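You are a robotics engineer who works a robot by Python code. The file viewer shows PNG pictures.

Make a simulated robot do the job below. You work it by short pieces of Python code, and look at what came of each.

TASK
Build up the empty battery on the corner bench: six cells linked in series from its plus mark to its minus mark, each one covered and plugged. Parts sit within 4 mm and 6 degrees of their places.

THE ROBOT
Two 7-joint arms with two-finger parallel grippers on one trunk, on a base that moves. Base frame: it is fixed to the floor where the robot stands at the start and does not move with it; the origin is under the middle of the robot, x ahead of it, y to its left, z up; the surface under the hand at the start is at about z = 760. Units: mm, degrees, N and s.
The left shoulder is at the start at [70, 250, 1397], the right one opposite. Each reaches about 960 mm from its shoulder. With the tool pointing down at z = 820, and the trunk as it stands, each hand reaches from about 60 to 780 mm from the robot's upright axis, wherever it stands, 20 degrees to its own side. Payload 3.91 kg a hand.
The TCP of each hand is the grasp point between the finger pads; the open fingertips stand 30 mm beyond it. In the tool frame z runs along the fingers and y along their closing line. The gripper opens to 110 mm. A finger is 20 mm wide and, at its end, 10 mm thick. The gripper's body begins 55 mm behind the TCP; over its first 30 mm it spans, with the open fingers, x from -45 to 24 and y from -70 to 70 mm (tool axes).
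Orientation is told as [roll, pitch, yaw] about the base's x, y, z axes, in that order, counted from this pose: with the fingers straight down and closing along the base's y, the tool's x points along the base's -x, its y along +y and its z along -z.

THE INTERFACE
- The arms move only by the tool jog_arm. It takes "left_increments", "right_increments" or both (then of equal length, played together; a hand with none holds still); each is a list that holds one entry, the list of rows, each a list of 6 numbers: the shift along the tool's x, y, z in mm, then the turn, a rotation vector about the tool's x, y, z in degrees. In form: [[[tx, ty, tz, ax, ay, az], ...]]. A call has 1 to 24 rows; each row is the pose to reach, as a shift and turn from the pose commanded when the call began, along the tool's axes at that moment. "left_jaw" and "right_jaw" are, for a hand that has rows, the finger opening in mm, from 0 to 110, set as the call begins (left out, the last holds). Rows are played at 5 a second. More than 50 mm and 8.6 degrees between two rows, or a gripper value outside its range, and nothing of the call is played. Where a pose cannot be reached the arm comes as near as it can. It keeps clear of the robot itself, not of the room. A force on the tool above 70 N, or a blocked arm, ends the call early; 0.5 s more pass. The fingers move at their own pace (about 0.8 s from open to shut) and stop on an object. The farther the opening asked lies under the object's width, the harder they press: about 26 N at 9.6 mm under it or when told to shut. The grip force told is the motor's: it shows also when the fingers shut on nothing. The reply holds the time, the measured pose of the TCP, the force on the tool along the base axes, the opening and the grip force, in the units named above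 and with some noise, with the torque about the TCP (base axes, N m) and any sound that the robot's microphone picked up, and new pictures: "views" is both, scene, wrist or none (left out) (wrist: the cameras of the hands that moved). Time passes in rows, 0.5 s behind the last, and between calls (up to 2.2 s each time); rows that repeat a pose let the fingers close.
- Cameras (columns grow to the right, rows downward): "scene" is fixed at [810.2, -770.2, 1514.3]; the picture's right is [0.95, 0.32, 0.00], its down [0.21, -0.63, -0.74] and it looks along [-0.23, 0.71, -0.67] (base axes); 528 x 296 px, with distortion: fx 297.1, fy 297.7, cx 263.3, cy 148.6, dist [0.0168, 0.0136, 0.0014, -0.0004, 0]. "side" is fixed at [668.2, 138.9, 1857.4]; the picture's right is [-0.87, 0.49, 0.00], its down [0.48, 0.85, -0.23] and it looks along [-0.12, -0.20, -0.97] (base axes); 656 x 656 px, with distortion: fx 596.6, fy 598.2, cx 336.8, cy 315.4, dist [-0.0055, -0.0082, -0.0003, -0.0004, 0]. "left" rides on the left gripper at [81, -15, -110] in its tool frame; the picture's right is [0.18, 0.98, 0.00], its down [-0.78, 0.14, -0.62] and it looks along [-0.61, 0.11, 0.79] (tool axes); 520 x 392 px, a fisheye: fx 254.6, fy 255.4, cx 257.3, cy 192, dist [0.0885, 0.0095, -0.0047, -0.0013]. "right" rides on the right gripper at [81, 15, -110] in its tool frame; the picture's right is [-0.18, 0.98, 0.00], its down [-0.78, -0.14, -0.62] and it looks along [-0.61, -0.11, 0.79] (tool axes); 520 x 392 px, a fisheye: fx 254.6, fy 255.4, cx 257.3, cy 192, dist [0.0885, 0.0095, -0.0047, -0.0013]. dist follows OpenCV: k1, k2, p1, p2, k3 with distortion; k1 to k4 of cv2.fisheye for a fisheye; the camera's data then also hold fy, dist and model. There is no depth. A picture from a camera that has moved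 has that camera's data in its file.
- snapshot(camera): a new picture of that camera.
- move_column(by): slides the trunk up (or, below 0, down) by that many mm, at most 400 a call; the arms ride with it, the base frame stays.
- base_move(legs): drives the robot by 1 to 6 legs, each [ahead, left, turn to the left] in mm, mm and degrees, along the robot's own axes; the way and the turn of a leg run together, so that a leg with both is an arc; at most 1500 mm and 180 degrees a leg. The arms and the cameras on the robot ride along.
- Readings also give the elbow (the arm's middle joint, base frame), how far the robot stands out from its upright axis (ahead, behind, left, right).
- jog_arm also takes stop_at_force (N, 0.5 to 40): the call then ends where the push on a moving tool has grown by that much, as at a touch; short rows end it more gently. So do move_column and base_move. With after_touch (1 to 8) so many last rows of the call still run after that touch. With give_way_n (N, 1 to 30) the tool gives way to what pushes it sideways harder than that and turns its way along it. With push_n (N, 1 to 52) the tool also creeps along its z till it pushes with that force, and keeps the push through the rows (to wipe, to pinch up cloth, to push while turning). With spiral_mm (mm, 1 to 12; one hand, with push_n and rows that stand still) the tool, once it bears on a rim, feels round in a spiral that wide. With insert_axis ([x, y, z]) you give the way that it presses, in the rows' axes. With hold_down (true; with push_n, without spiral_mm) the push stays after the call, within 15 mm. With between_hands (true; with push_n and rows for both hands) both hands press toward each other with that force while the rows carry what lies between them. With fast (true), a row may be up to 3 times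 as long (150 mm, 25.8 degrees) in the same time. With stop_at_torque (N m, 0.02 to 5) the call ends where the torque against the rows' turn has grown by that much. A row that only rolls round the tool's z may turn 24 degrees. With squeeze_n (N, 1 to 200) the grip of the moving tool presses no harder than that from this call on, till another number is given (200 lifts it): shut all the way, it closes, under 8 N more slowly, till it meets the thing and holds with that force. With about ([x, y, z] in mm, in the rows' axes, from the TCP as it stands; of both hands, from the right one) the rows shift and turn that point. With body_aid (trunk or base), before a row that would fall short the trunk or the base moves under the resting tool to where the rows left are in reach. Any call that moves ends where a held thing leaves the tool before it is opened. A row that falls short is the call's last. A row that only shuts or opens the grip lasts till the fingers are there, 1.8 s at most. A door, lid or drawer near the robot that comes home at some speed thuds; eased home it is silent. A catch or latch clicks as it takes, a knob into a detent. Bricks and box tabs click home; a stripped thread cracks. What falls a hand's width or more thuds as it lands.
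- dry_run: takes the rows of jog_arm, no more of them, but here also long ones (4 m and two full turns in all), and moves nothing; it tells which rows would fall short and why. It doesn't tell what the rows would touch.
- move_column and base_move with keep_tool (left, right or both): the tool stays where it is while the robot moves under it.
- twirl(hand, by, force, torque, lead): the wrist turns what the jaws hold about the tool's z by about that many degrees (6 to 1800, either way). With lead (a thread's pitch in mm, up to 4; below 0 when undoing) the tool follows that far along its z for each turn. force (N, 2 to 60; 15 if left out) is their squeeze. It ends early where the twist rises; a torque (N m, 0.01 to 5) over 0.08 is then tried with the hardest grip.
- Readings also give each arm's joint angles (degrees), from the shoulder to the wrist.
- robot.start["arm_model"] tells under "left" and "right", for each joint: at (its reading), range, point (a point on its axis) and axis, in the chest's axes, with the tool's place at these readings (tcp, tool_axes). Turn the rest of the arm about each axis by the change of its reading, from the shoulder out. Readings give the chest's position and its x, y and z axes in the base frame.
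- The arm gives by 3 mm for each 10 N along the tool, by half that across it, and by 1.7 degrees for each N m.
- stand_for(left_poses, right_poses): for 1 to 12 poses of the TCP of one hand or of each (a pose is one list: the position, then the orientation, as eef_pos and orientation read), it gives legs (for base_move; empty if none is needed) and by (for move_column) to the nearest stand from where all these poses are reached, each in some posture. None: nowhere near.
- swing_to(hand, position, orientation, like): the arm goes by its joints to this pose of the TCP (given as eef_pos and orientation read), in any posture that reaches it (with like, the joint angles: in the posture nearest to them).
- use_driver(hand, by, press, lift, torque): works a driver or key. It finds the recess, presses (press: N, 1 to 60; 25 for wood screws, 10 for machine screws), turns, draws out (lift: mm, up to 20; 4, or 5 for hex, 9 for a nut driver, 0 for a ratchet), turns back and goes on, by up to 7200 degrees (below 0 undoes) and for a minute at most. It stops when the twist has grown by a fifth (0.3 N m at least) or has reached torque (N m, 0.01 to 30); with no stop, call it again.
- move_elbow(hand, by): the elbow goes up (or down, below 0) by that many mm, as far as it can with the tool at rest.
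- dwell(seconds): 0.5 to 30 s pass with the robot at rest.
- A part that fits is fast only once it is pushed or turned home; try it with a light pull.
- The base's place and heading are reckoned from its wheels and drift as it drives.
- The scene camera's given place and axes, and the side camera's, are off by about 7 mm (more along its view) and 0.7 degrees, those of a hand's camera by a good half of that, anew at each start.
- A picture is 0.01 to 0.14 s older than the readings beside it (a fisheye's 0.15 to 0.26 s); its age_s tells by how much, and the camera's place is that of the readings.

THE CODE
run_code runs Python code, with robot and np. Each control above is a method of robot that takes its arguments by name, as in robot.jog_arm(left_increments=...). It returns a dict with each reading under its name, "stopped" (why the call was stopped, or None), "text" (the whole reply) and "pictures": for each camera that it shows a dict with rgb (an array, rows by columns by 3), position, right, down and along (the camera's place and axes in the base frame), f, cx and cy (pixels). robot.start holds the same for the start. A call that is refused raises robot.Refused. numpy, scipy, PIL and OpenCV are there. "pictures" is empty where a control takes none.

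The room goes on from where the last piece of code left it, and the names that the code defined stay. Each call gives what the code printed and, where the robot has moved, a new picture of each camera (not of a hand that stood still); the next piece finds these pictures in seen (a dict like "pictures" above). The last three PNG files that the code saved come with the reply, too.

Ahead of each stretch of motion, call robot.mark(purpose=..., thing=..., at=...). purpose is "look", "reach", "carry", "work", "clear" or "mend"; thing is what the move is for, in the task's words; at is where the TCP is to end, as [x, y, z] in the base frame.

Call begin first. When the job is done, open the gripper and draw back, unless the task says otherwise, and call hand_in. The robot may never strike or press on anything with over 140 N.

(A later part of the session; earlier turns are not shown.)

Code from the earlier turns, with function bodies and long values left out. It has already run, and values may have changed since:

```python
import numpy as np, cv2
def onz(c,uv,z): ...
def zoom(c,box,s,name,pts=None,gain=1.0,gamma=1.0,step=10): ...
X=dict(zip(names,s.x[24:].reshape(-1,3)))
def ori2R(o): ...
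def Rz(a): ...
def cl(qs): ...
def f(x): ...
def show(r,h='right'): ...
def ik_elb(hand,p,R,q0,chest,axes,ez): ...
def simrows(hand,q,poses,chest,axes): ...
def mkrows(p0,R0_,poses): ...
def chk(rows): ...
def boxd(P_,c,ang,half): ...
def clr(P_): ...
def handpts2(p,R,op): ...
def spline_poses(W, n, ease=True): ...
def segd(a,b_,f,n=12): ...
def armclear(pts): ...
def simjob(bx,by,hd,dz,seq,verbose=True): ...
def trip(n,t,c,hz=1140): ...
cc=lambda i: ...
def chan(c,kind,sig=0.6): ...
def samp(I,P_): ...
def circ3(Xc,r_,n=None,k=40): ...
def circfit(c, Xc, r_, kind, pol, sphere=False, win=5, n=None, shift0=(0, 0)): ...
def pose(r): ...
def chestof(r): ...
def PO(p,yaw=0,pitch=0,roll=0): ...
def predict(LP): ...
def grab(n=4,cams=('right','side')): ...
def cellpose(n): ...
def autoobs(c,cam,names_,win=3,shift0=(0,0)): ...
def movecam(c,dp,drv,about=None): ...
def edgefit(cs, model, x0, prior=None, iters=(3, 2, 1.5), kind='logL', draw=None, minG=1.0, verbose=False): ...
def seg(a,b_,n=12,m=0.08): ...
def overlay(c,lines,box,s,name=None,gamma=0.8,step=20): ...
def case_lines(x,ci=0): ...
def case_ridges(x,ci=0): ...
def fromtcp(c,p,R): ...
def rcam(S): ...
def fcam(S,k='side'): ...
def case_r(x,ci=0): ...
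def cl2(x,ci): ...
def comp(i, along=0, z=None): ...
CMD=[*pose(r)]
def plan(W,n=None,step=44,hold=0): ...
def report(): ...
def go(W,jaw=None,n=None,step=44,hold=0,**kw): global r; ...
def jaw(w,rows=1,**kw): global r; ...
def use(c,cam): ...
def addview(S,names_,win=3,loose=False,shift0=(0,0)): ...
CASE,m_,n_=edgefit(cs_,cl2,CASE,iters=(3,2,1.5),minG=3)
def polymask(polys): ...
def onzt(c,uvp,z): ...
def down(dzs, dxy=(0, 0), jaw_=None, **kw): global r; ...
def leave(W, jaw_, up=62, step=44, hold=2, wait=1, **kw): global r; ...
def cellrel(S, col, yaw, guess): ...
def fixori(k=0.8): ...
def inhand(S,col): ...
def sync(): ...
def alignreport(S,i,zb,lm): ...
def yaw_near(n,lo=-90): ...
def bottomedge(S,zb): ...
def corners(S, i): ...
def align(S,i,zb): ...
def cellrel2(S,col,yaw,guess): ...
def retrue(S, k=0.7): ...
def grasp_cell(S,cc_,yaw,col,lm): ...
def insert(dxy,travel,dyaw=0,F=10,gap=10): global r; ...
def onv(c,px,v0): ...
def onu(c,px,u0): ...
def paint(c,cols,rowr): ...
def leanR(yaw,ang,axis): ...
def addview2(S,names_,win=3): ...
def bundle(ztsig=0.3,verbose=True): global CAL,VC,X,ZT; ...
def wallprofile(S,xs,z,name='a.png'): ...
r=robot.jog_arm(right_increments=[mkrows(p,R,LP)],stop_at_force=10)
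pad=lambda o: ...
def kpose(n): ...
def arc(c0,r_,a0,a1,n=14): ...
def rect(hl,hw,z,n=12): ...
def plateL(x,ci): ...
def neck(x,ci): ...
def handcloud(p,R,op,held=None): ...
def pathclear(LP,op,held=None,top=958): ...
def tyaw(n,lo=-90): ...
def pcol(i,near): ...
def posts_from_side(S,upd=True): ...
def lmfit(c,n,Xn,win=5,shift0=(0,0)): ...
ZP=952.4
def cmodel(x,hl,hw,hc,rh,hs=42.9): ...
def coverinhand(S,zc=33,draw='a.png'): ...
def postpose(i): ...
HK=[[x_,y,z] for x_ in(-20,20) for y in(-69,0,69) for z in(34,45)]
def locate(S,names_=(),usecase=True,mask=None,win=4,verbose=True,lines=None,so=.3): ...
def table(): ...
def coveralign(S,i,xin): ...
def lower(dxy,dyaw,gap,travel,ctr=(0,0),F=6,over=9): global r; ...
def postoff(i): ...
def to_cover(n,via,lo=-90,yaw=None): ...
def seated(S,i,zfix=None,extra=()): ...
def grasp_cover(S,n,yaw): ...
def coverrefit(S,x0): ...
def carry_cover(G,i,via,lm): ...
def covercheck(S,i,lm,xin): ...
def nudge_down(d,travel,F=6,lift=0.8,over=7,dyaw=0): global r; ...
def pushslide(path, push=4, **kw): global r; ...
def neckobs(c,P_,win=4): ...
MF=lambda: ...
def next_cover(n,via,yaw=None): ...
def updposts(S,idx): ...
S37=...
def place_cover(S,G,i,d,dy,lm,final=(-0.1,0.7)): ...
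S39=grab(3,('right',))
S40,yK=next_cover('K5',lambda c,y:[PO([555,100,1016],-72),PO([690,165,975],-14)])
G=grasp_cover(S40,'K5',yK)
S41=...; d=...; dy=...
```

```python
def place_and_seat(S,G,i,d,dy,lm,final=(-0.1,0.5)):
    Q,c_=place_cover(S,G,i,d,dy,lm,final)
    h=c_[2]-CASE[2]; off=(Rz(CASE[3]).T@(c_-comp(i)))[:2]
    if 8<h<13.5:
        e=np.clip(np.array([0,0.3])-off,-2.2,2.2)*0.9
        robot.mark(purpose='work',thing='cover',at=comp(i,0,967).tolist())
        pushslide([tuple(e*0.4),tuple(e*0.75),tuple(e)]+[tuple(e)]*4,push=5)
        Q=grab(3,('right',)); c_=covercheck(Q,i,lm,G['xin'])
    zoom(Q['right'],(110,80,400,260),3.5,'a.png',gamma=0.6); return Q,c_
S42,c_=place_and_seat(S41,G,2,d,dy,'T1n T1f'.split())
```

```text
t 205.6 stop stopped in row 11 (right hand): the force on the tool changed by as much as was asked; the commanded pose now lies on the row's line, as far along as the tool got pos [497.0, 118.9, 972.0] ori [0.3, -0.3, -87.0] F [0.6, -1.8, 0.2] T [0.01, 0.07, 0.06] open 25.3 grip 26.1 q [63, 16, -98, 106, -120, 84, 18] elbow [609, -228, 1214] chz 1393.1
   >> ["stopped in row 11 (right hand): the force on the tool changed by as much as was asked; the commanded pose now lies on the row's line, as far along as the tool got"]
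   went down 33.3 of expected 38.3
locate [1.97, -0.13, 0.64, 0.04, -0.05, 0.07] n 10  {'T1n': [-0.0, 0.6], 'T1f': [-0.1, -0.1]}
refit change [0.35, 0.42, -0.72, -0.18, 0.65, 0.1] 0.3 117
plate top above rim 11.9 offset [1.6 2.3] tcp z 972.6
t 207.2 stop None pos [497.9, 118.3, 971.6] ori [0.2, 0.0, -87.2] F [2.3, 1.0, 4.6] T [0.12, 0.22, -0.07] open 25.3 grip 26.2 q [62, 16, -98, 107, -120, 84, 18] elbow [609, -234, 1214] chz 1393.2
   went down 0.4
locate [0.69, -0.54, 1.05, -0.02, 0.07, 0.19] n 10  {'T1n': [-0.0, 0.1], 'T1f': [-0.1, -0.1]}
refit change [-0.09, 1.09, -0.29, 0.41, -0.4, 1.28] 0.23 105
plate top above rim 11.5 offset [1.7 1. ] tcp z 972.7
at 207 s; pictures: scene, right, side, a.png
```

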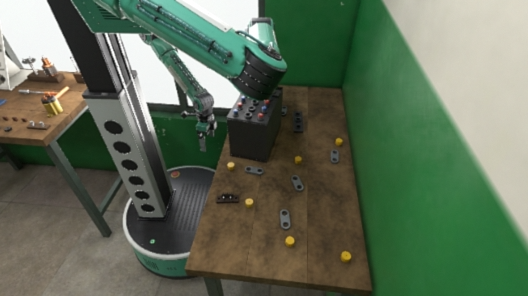

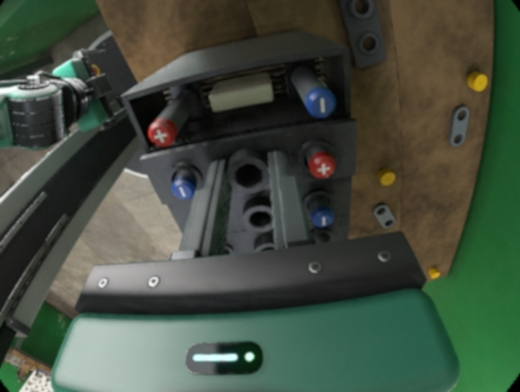

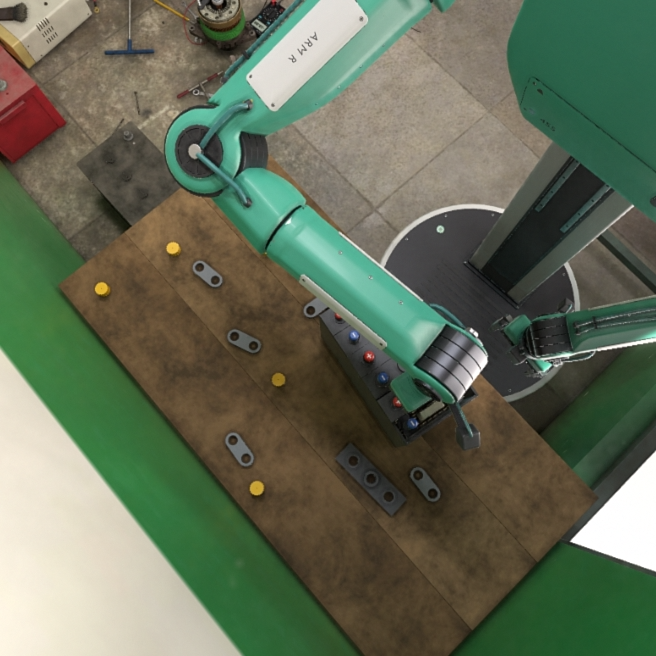

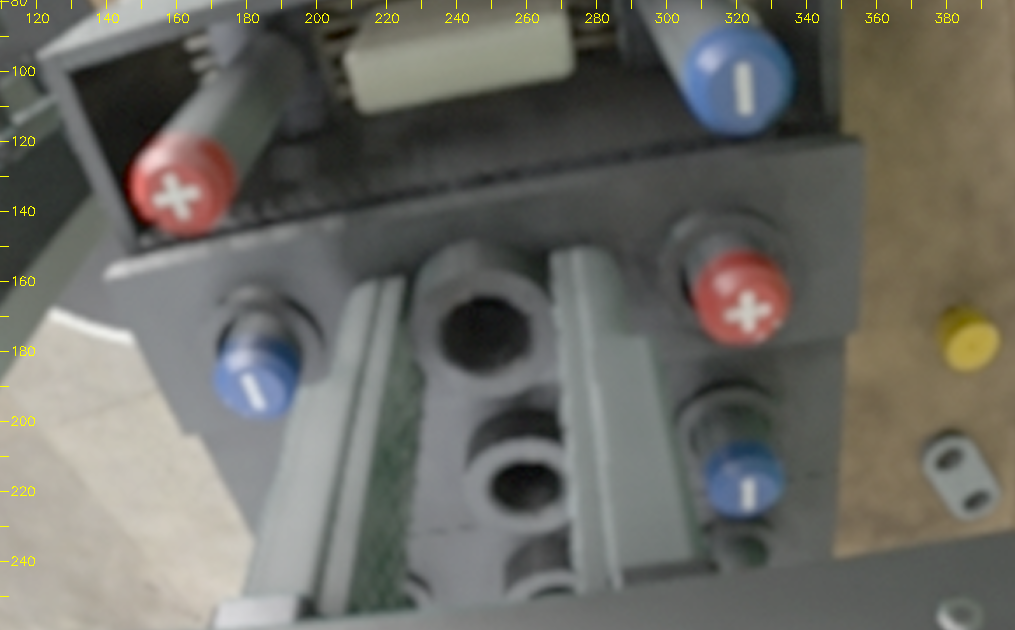

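```python
import inspect
Q=grab(4,('right','side')); c_=covercheck(Q,2,['T1n','T1f'],G['xin'])
zoom(Q['right'],(110,40,400,260),3.5,'a.png',gamma=0.6)
```

```text
locate [0.69, -0.53, 1.07, -0.02, 0.07, 0.19] n 10  {'T1n': [-0.0, 0.1], 'T1f': [-0.0, -0.1]}
refit change [0.09, 0.55, -0.43, 0.03, 0.23, 0.64] 0.27 98
plate top above rim 11.7 offset [1.1 1.2] tcp z 972.7
at 207 s; pictures: a.png
```

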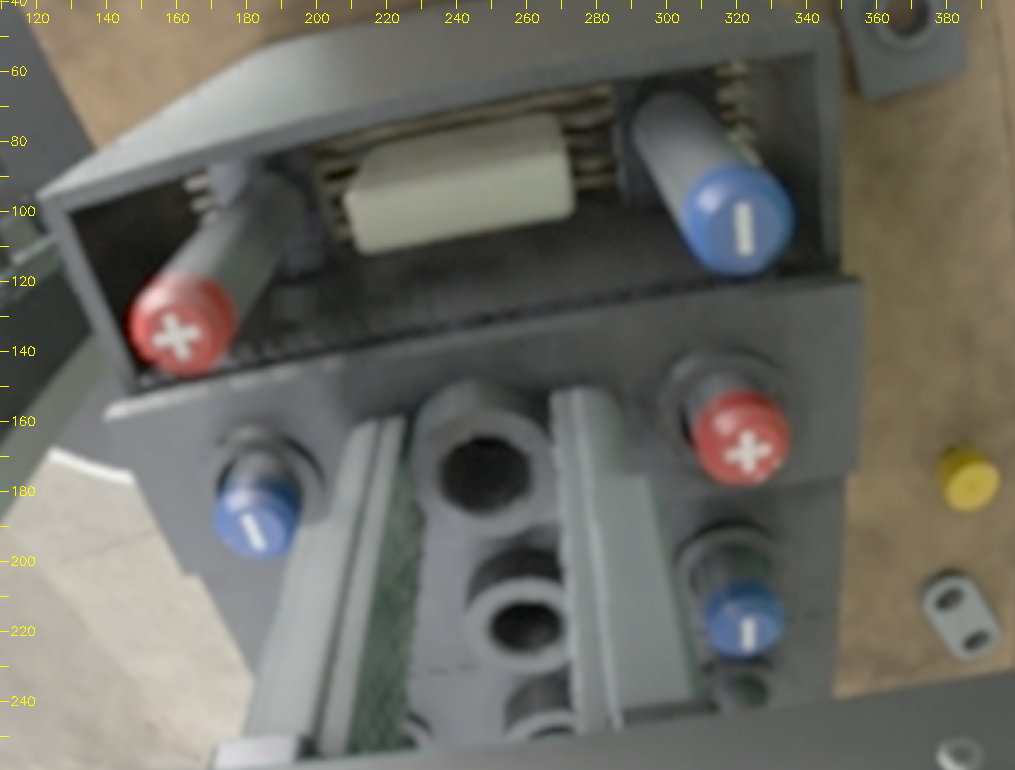

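```python
def pushslide2(path,push=5,**kw):
    global r
    p,R=CMD; LP=[(p+Rz(CASE[3])@[a,b_,0],Rz(y_)@R) for a,b_,y_ in path]
    z0=r['right_eef_pos'][2]; r=robot.jog_arm(right_increments=[mkrows(p,R,LP)],push_n=push,**kw); report()
    print('   went down',round(z0-r['right_eef_pos'][2],1)); CMD[0]=pose(r)[0].copy(); CMD[1]=LP[-1][1]
robot.mark(purpose='work',thing='cover',at=comp(2,0,967).tolist())
e=np.array([-1.0,-1.2,0.4])
pushslide2([tuple(e*0.4),tuple(e*0.75),tuple(e)]+[tuple(e)]*4,push=5)
Q=grab(3,('right',)); c_=covercheck(Q,2,['T1n','T1f'],G['xin'])
zoom(Q['right'],(110,40,400,260),3.5,'a.png',gamma=0.6)
```

```text
t 208.8 stop None pos [497.6, 117.1, 971.4] ori [0.1, 0.3, -86.7] F [4.4, 1.8, 3.1] T [0.14, 0.07, -0.06] open 25.3 grip 26.1 q [62, 16, -98, 107, -120, 84, 18] elbow [609, -233, 1212] chz 1393.2
   went down 0.2
locate [0.82, -0.11, 0.9, 0.05, -0.05, 0.02] n 9  {'T1n': [-0.0, 0.2], 'T1f': [-0.1, -0.2]}
refit change [0.06, -0.07, -0.47, -0.25, 0.77, -0.09] 0.28 96
plate top above rim 11.4 offset [0.3 0.6] tcp z 972.3
at 209 s; pictures: scene, side, a.png
```

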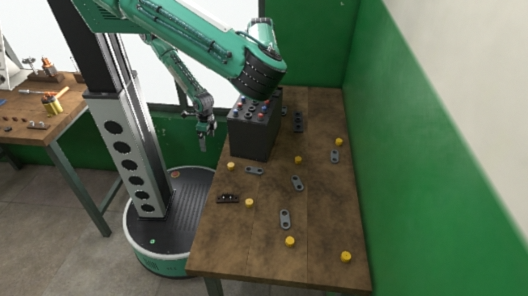

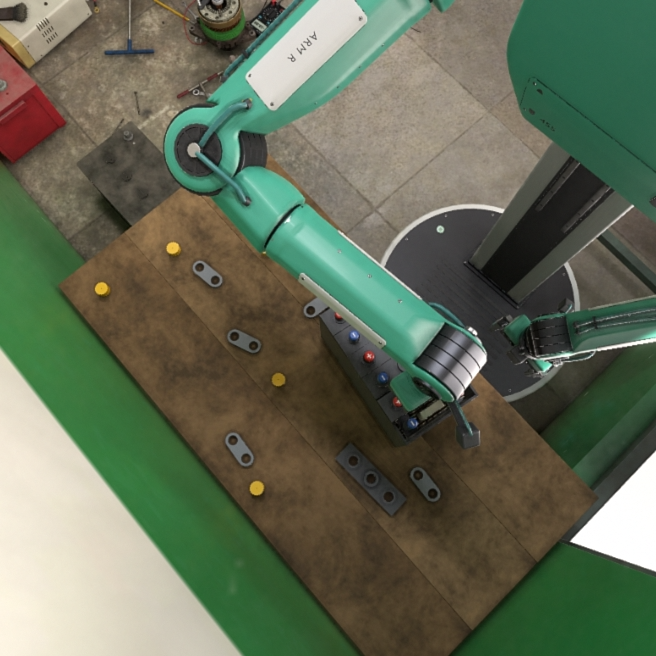

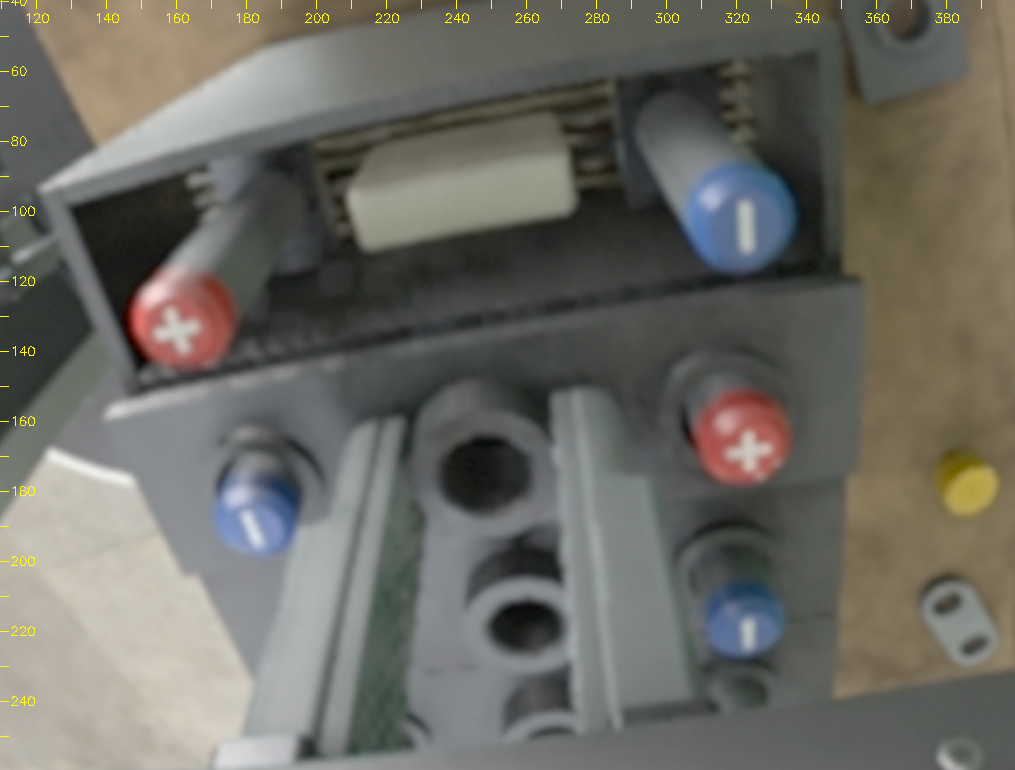

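```python
robot.mark(purpose='work',thing='cover',at=comp(2,0,967).tolist())
z0=r['right_eef_pos'][2]
r=robot.jog_arm(right_increments=[[[0]*6]*3],push_n=8,spiral_mm=2); report(); print(r['text'][:500]); print('down',z0-r['right_eef_pos'][2])
CMD[0]=pose(r)[0].copy()
Q=grab(3,('right',)); c_=covercheck(Q,2,['T1n','T1f'],G['xin'])
zoom(Q['right'],(110,40,400,260),3.5,'a.png',gamma=0.6)
```

```text
t 212.2 stop stopped in row 3 (right hand): it sank and bears again, or is held from two sides; the commanded pose is now the measured one pos [498.4, 117.4, 965.3] ori [0.0, -0.3, -86.4] F [-0.6, 0.0, -0.3] T [-0.02, 0.0, -0.02] open 25.3 grip 26.1 q [62, 16, -98, 106, -120, 84, 17] elbow [609, -230, 1210] chz 1393.0
   >> ['the right tool went since the first touch: [0.6, -0.2, -5.8]', 'stopped in row 3 (right hand): it sank and bears again, or is held from two sides; the commanded pose is now the measured one']
time: 212.2
left_eef_pos: [223.0, 141.3, 618.4]
left_orientation: [-5.1, 0.0, 8.5]
left_force: [-0.4, 0.4, 0.1]
left_mean force: [-0.08, -0.06, 0.24]
left_torque: [0.02, -0.01, 0.0]
left_opening: 109.8
left_gripper_force: 0.1
left_joint angles: [-23.1, 14.9, -37.1, 83.6, 1.8, -53.8, 30.0]
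left_elbow: [-51.4, 281.4, 1029.1]
right_eef_pos: [498.4, 117.4, 965.3]
right_orientation: [0.0, -0.3, -86.4]
right_force: [-0.6, 0.0, -0.3]
right_mean force: [1.36, 0.57, 6.39]
right_torque: [-0.02, 0.0, -0.02
down 6.100000000000023
locate [0.44, -0.74, 1.09, -0.2, -0.0, 0.2] n 8  {'T1n': [-0.1, 0.1], 'T1f': [-0.0, -0.1]}
refit change [0.39, 0.22, -0.6, 0.21, 1.68, -0.03] 0.26 98
plate top above rim 5.5 offset [0.9 0.1] tcp z 966.4
at 212 s; pictures: scene, right, side, a.png
```

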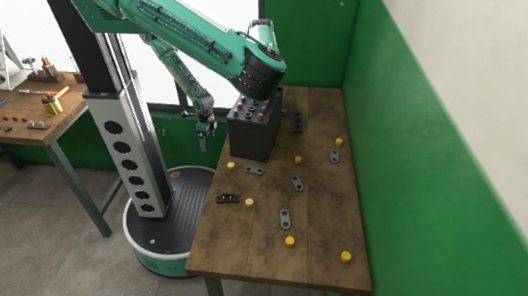

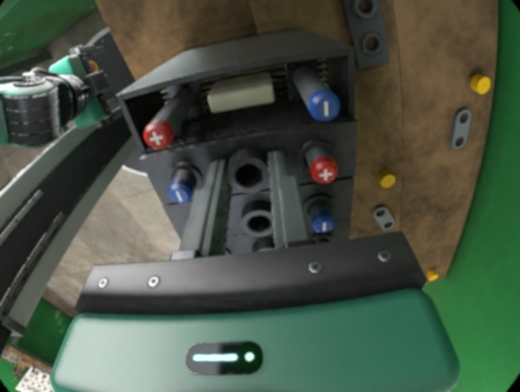

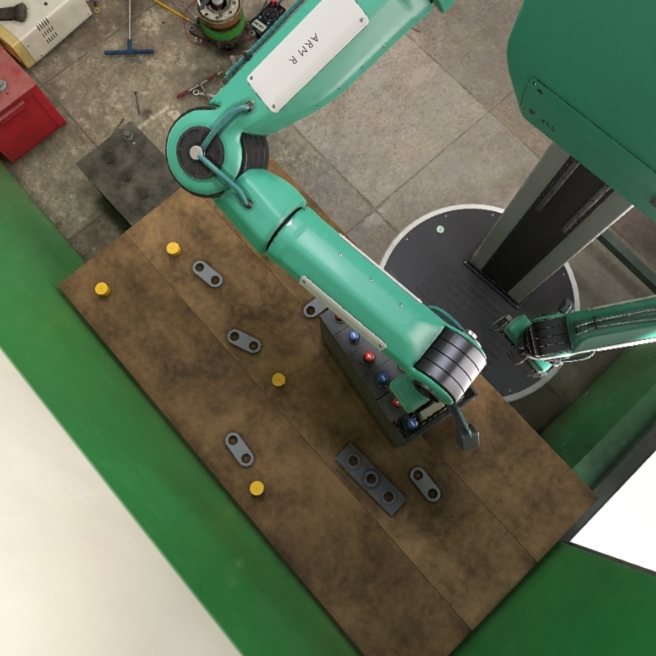

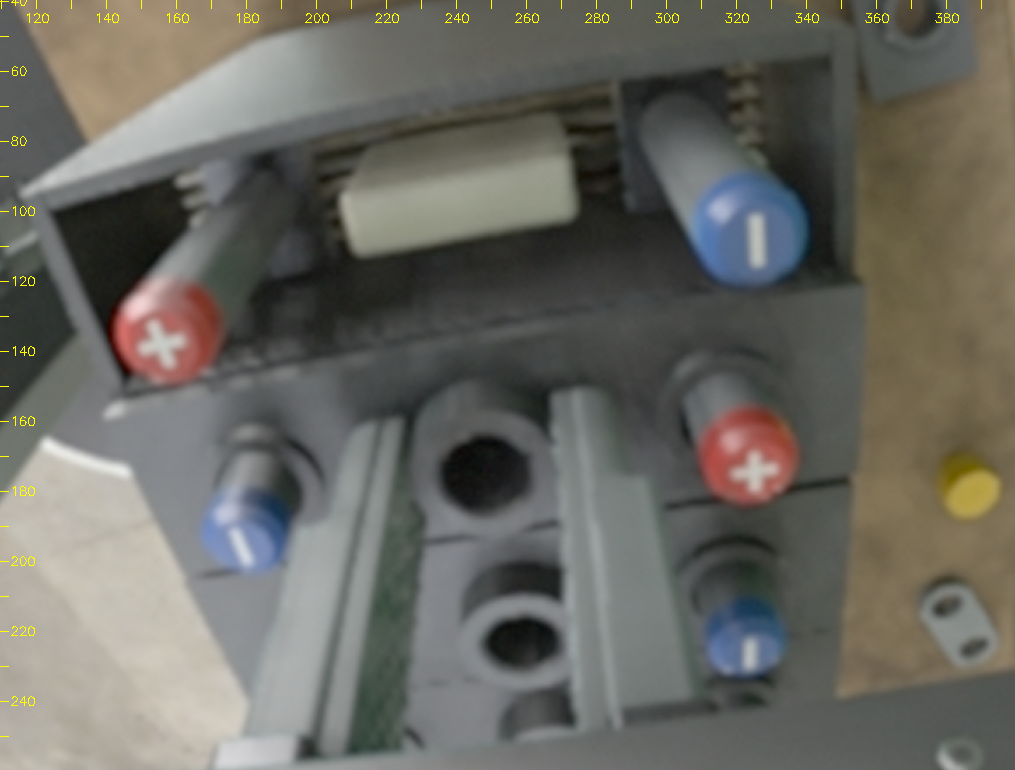

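```python
cK,yK=tyaw('K6',-180); print(cK,yK)
via=lambda c,y:[PO([560,170,1008],-120),PO([c[0]+2,c[1]+2,965],y+3)]
W,cK,yK=to_cover('K6',via,yaw=yK)
```

```text
[628.6 207.8 775.1] -164.46988918015128
[628.6 207.8 775.1] -164.46988918015128
rows 19 ikerr 0.0 armclear 39 q [  52.    1.  -87.   60. -125.   74.   65.] elbow [ 552. -136. 1146.]
case clearance [-15, 11, 16, 18, 19, 20, 20, 20, 20, 24, 34, 49, 61, 68, 58, 29, 26, 26, 26] wall 89
at 212 s; pictures: none, as the robot has not moved
```

```python
S,yK=next_cover('K6',via,yaw=yK)
updposts(S,[1,2]); print(postoff(1),postpose(1)[1],postoff(2),postpose(2)[1])
zoom(S['side'],(300,280,480,460),5,'a.png',gamma=0.6)
```

```text
t 212.8 stop None pos [498.1, 117.8, 965.6] ori [-0.1, -0.3, -86.4] F [0.9, -0.4, -0.2] T [-0.05, -0.04, -0.01] open 33.5 grip 0.0 q [62, 16, -98, 106, -120, 84, 17] elbow [609, -232, 1209] chz 1393.2
[628.6 207.8 775.1] -164.46988918015128
rows 19 ikerr 0.0 armclear 39 q [  52.    1.  -87.   60. -125.   74.   65.] elbow [ 551. -136. 1147.]
case clearance [-15, 11, 16, 18, 19, 20, 20, 20, 20, 24, 34, 49, 61, 68, 58, 29, 26, 26, 26] wall 89
t 217.2 stop None pos [625.8, 207.4, 842.4] ori [0.3, -0.3, -164.3] F [-0.6, 0.1, 0.2] T [-0.03, 0.01, -0.01] open 33.5 grip 0.0 q [52, 1, -87, 60, -125, 74, 65] elbow [550, -141, 1147] chz 1393.2
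   meas-target [-2.8 -0.4 -0.6]
locate [1.04, -1.94, 0.55, -0.15, 0.07, 0.03] n 5  {'K6m': [-0.0, -1.0], 'K6b': [-0.7, 0.2]}
[626.8 205.5 842.9] [   0.4   -0.4 -164.3]
[ 2.7 -0.7] 3.679101468465093 [1.3 0.9] 3.828321360072981
at 217 s; pictures: scene, right, side, a.png
```

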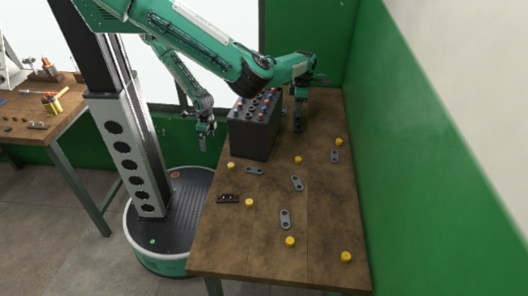

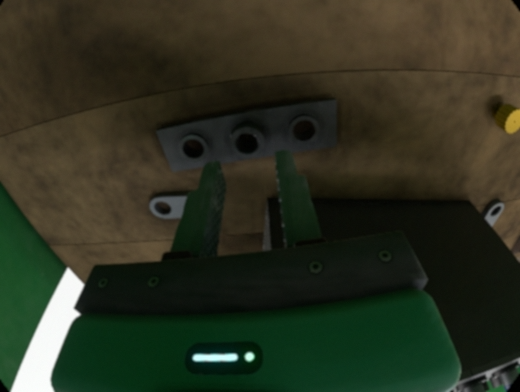

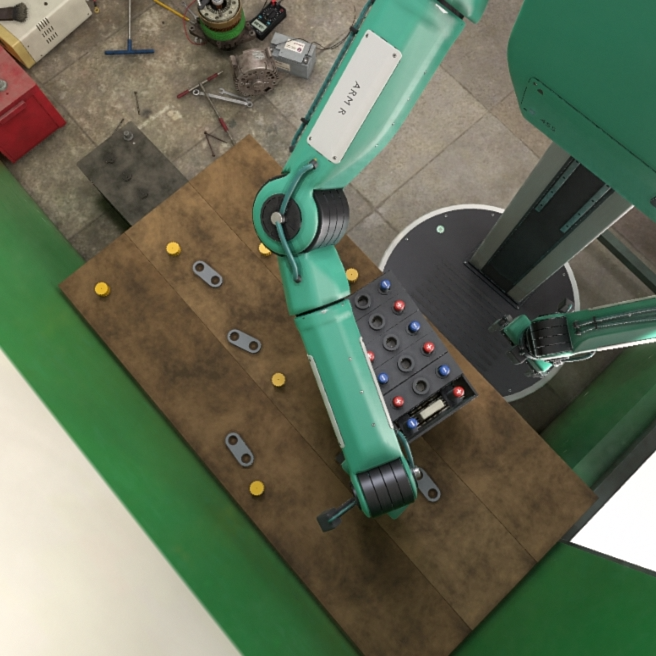

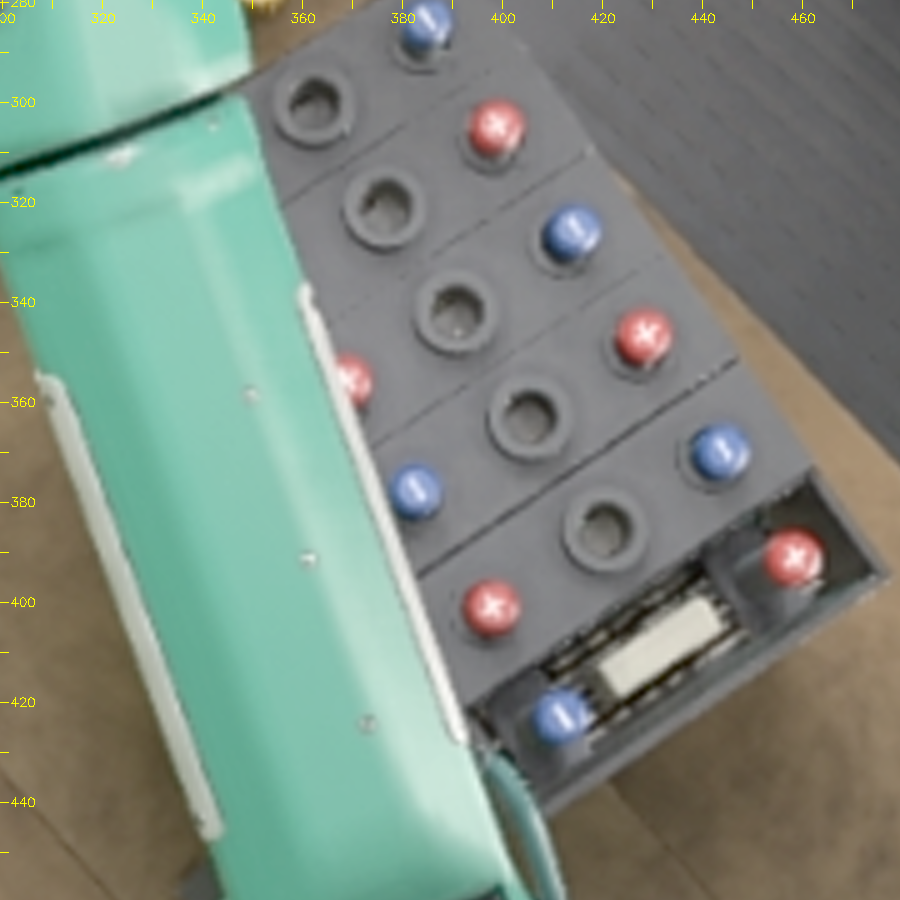

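```python
G=grasp_cover(S,'K6',yK); print(G['xin'])
xin=G['xin']; ci,yi=postpose(1); ty=yi-90+xin[3]; Rt=ori2R([0,0,ty]); t=np.r_[ci[:2]-(Rt@[xin[0],xin[1],0])[:2],966+xin[2]+10]
viaC=lambda t,ty:[PO([634,212,930],yK+4),PO([622,208,1005],yK+22),PO([560,185,1018],-108)]
W=[(CMD[0]+[0,0,40],CMD[1])]+viaC(t,ty)+[PO(t,ty)]
LP,_=plan(W,hold=2); o=predict(LP); pathclear(LP,25,HK); print([np.round(p).tolist() for p,_ in LP])
```

```text
t 218.5 stop None pos [630.0, 207.2, 801.6] ori [0.2, 0.1, -164.8] F [-0.5, 0.1, 0.4] T [0.01, -0.03, 0.0] open 33.5 grip 0.2 q [50, -2, -88, 52, -126, 69, 62] elbow [536, -122, 1138] chz 1393.2
   meas-target [ 1.4 -0.6 -0.1]
t 219.2 stop None pos [629.6, 207.6, 801.6] ori [0.1, 0.0, -164.8] F [0.6, 0.7, 0.5] T [0.02, 0.0, 0.02] open 25.3 grip 25.9 q [50, -2, -88, 52, -126, 69, 62] elbow [536, -122, 1138] chz 1393.2
cover in hand [-1.58, -0.19, 31.82, -0.21, 0.26, 0.16] 0.23 153
[-1.6 -0.2 31.8 -0.2  0.3  0.2]
rows 16 ikerr 0.0 armclear 16 q [  65.   11.  -94.  104. -116.   87.   18.] elbow [ 614. -192. 1226.]
case clearance [14, 26, 29, 38, 55, 50, 44, 37, 28, 20, 15, 15, 13, 9, 6, 5] wall 85
[[629.0, 208.0, 811.0], [629.0, 208.0, 839.0], [631.0, 209.0, 880.0], [634.0, 212.0, 920.0], [633.0, 212.0, 956.0], [628.0, 210.0, 990.0], [621.0, 208.0, 1006.0], [612.0, 205.0, 1010.0], [601.0, 201.0, 1014.0], [588.0, 196.0, 1016.0], [573.0, 190.0, 1018.0], [557.0, 184.0, 1018.0], [539.0, 176.0, 1016.0], [518.0, 167.0, 1012.0], [503.0, 161.0, 1009.0], [498.0, 159.0, 1008.0]]
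at 219 s; pictures: scene, right, side, a.png
```

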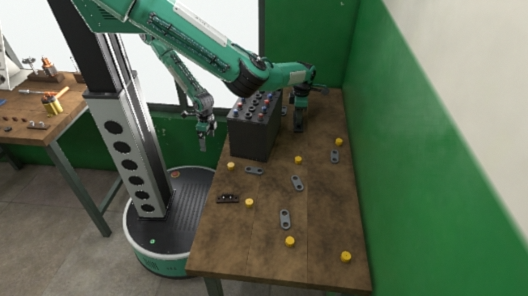

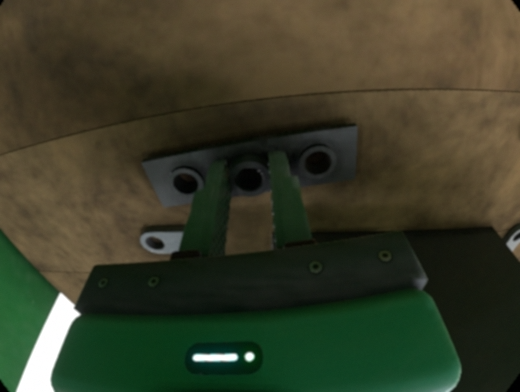

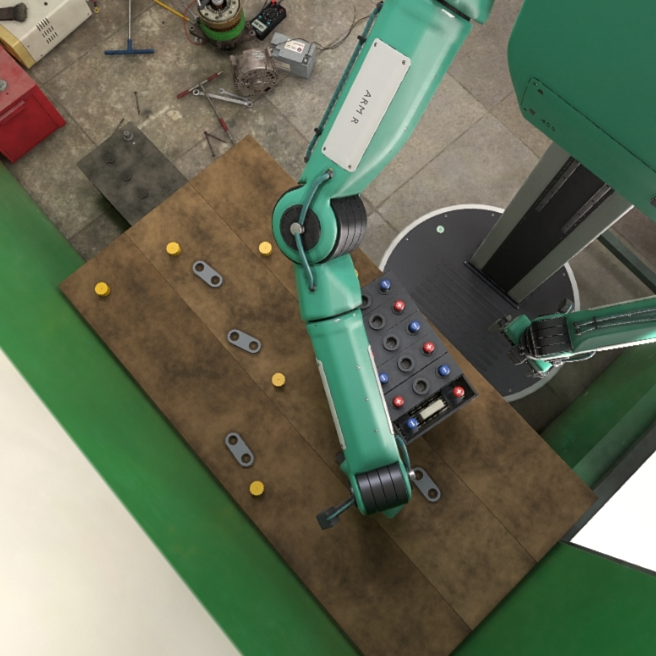

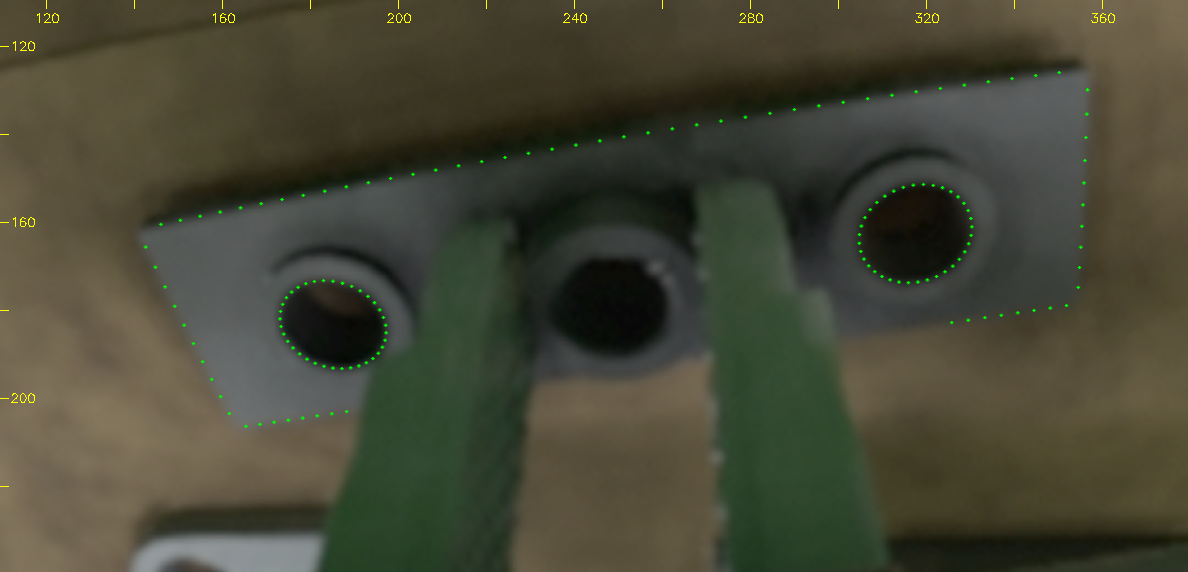

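```python
S0=grab(4,('side',))
c=fcam(S0)
for n in ['T2n','T2f','T3n','T3f','T4n','T5n','T6n']:
    f_=circfit(c,X[n],7.6,pcol(int(n[1]),n[2]=='n'),-1,True,2.5); Pn=onz(c,f_[0],ZP)[0]+Rz(CASE[3])@[0.05,0.35,0]; print(n,(Pn-X[n]).round(2),np.round(f_[1:],2)); X[n]=Pn
lm=['T3n','T3f','T4n']
S,d,dy=carry_cover(G,1,viaC,lm)
```

```text
T2n [-0.1 -0.1  0. ] [7.5 4.3]
T2f [-0.  0.  0.] [7.7 5.4]
T3n [-0.2 -0.1  0. ] [7.9 5.6]
T3f [-0.5  0.   0. ] [7.3 4.1]
T4n [ 0.  -0.1  0. ] [7.7 4. ]
T5n [-0.1  0.   0. ] [7.9 5.2]
T6n [-0.2 -0.   0. ] [7.5 3.8]
rows 16 ikerr 0.0 armclear 16 q [  65.   11.  -94.  104. -116.   87.   18.] elbow [ 614. -192. 1226.]
case clearance [14, 26, 29, 38, 55, 50, 44, 37, 28, 20, 15, 15, 13, 9, 6, 5] wall 85
t 222.9 stop None pos [500.0, 159.8, 1004.6] ori [0.3, 0.0, -86.9] F [0.3, 0.1, -0.6] T [0.03, 0.01, -0.02] open 25.3 grip 25.4 q [65, 11, -94, 103, -117, 87, 18] elbow [614, -193, 1223] chz 1393.7
   meas-target [ 1.9  1.2 -3.2]
refit change [-0.32, 0.23, 0.12, 0.03, 0.68, 0.49] 0.21 139
locate [0.16, 0.25, 1.36, -0.01, -0.02, 0.1] n 6  {}
true [ 500.2  160.  1006. ] [0.32, -0.01, -86.8] shift [-2.24, -1.53] dyaw 0.27 underside z 964.0 964.3
at 223 s; pictures: scene, right, side, a.png
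```

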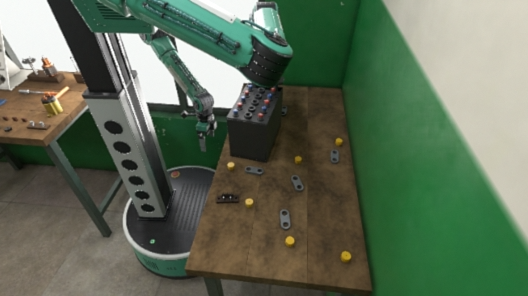

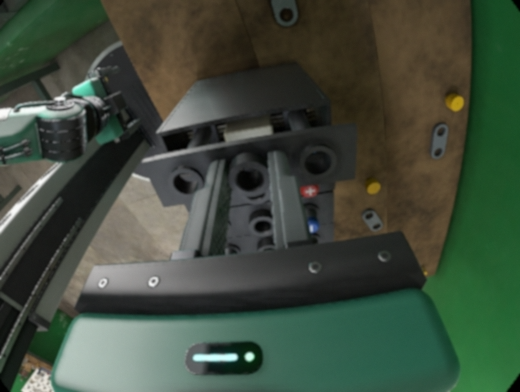

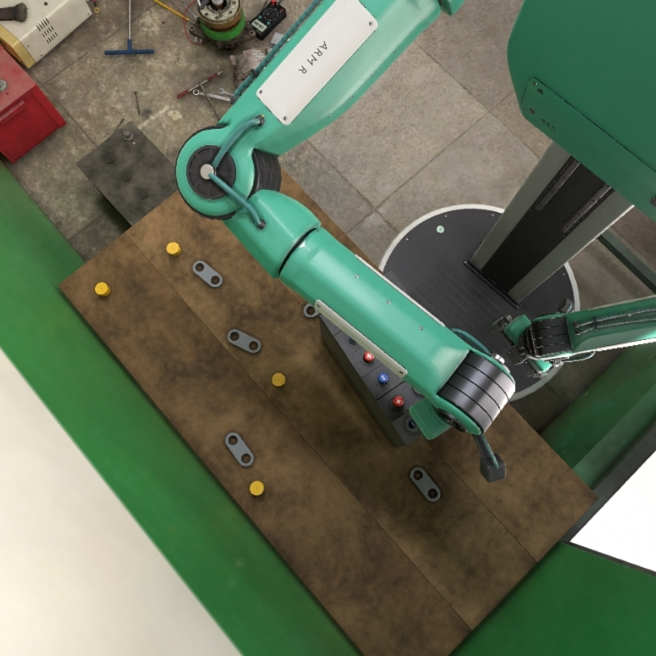

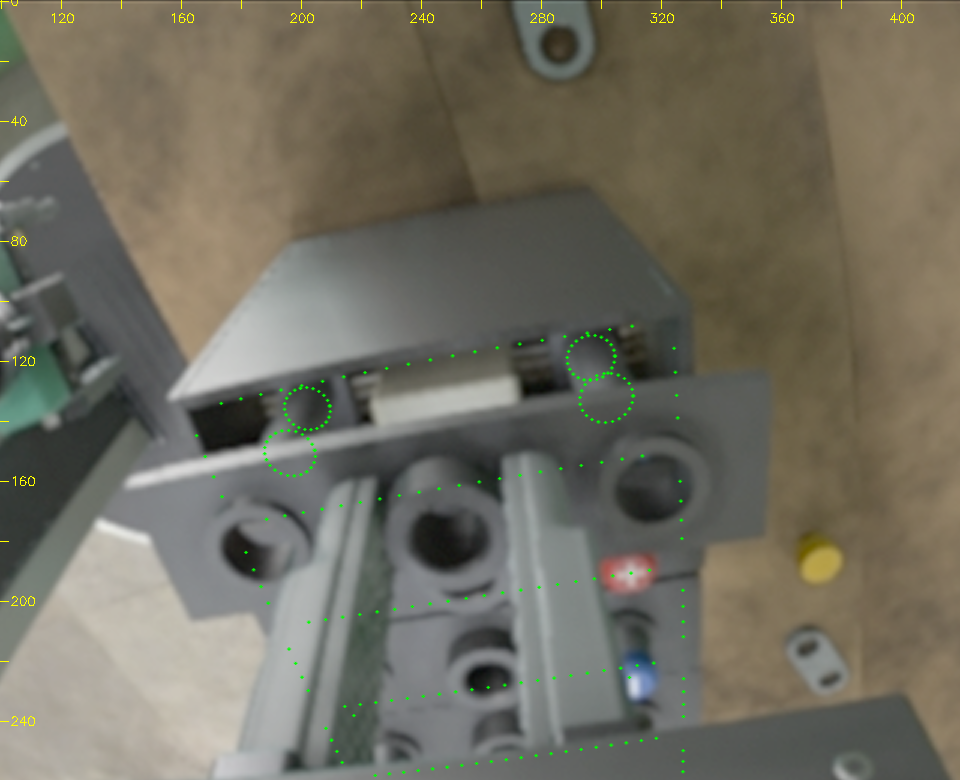

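```python
Q,c_=place_cover(S,G,1,d,dy,[],final=(0.3,0.5))
zoom(Q['right'],(110,40,400,260),3.5,'a.png',gamma=0.6)
```

```text
t 225.9 stop stopped in row 12 (right hand): the force on the tool changed by as much as was asked; the commanded pose now lies on the row's line, as far along as the tool got pos [495.2, 159.7, 970.5] ori [0.9, -0.2, -86.5] F [3.4, -0.9, -0.7] T [0.01, -0.11, 0.01] open 25.3 grip 25.7 q [62, 10, -97, 101, -120, 85, 17] elbow [602, -191, 1209] chz 1393.6
   >> ["stopped in row 12 (right hand): the force on the tool changed by as much as was asked; the commanded pose now lies on the row's line, as far along as the tool got"]
   went down 34.1 of expected 38.1
locate [1.43, 0.48, -0.07, -0.06, -0.01, -0.08] n 5  {}
refit change [-0.01, 0.39, -0.66, 0.17, 1.29, 0.21] 0.22 103
plate top above rim 9.6 offset [2.2 0.9] tcp z 970.4
at 226 s; pictures: scene, right, side, a.png
```

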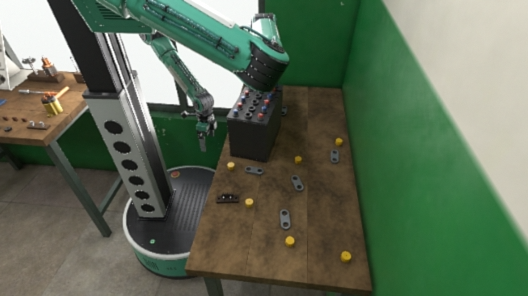

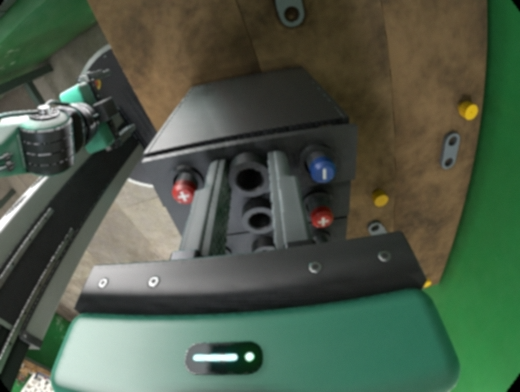

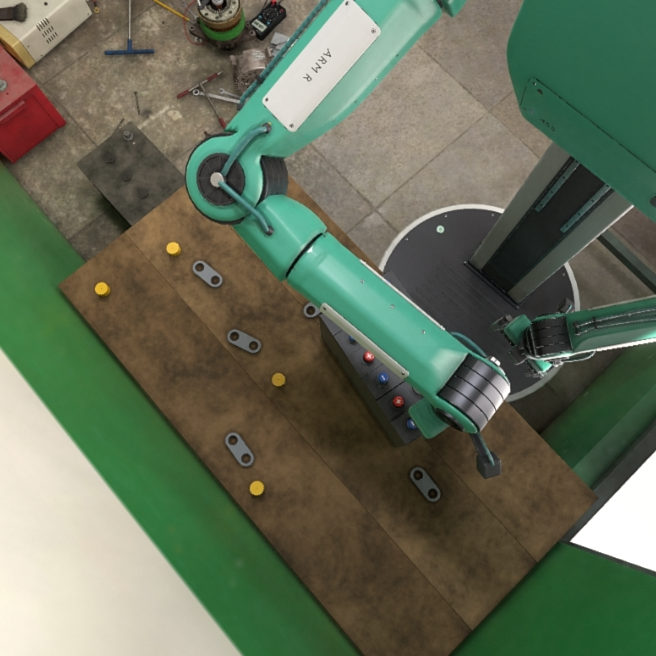

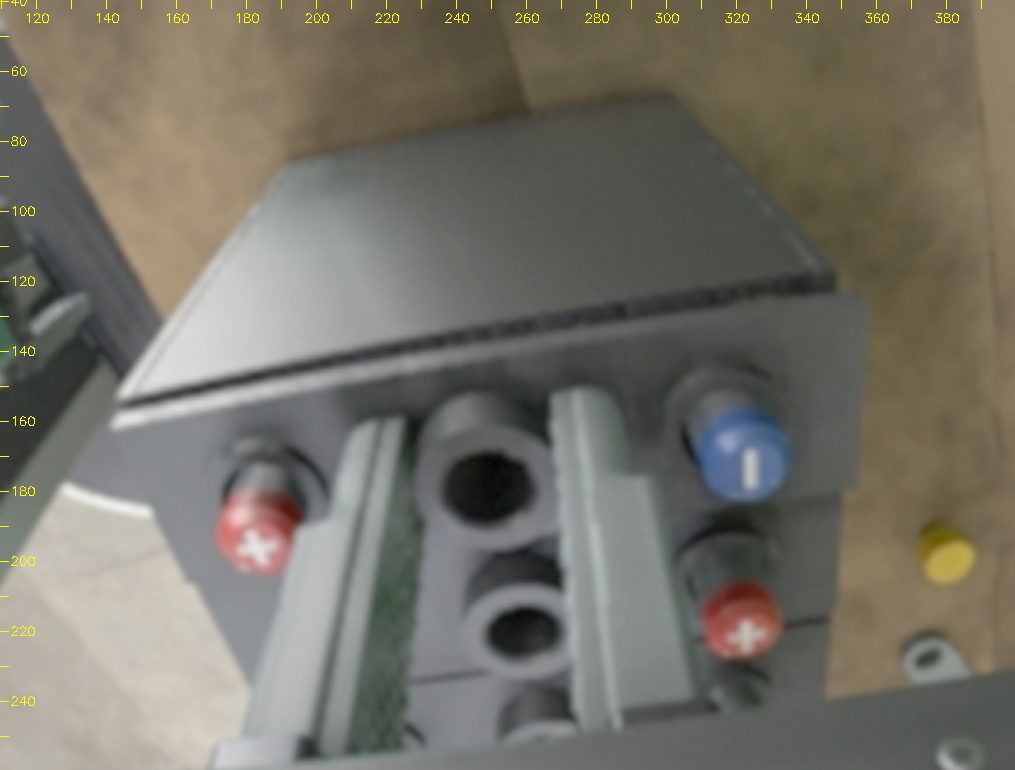

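```python
robot.mark(purpose='work',thing='cover',at=comp(1,0,967).tolist())
e=np.array([-2.6,-0.3,0])
pushslide2([tuple(e*0.45),tuple(e*0.8),tuple(e)]+[tuple(e)]*4,push=4)
Q=grab(3,('right',)); c_=covercheck(Q,1,[],G['xin'])
zoom(Q['right'],(110,40,400,260),3.5,'a.png',gamma=0.6)
```

```text
t 227.7 stop None pos [494.7, 158.9, 966.7] ori [0.5, 0.2, -86.7] F [4.0, -0.3, 1.6] T [0.05, -0.16, 0.03] open 25.3 grip 25.8 q [62, 10, -97, 101, -120, 84, 17] elbow [604, -192, 1202] chz 1393.6
   went down 3.8
locate [0.4, 0.64, 1.87, -0.1, -0.01, 0.05] n 5  {}
refit change [-0.09, 0.27, -0.7, 0.11, 0.95, 0.03] 0.2 96
plate top above rim 7.8 offset [0.3 0.4] tcp z 968.6
at 228 s; pictures: scene, side, a.png
```

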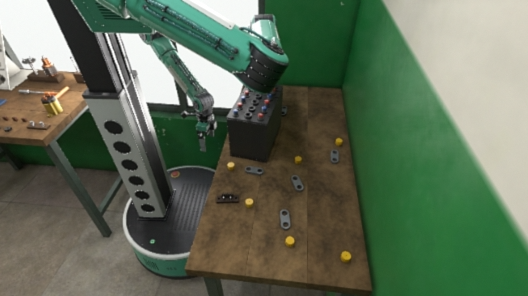

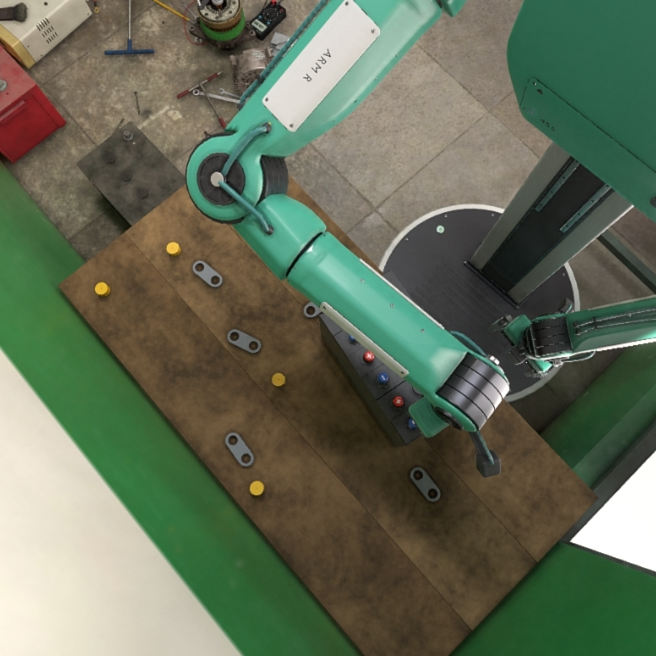

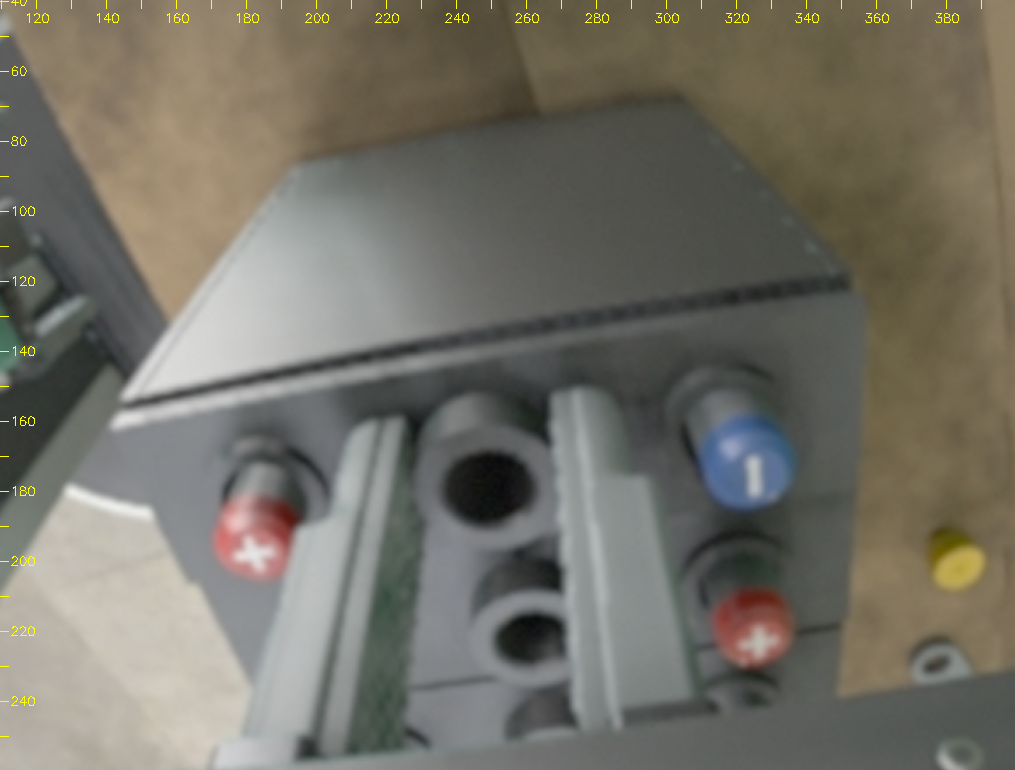

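```python
pushslide2([(0,0,0)]*5,push=9); print(r['right_mean force'])
Q=grab(3,('right',)); c_=covercheck(Q,1,[],G['xin'])
zoom(Q['right'],(110,40,400,260),3.5,'a.png',gamma=0.6)
```

```text
t 228.9 stop None pos [493.2, 158.5, 965.5] ori [0.1, 0.1, -86.6] F [6.1, 0.7, 8.9] T [-0.1, 0.08, 0.02] open 25.3 grip 25.2 q [62, 10, -97, 100, -120, 84, 17] elbow [604, -197, 1205] chz 1394.0
   went down 1.2
[5.67, 0.27, 5.0]
locate [1.85, 0.84, 0.18, -0.06, -0.0, 0.02] n 5  {}
refit change [0.05, -0.22, -0.35, 0.09, 3.19, -0.12] 0.24 91
plate top above rim 4.5 offset [-0.5  0.4] tcp z 965.7
at 229 s; pictures: scene, side, a.png
```

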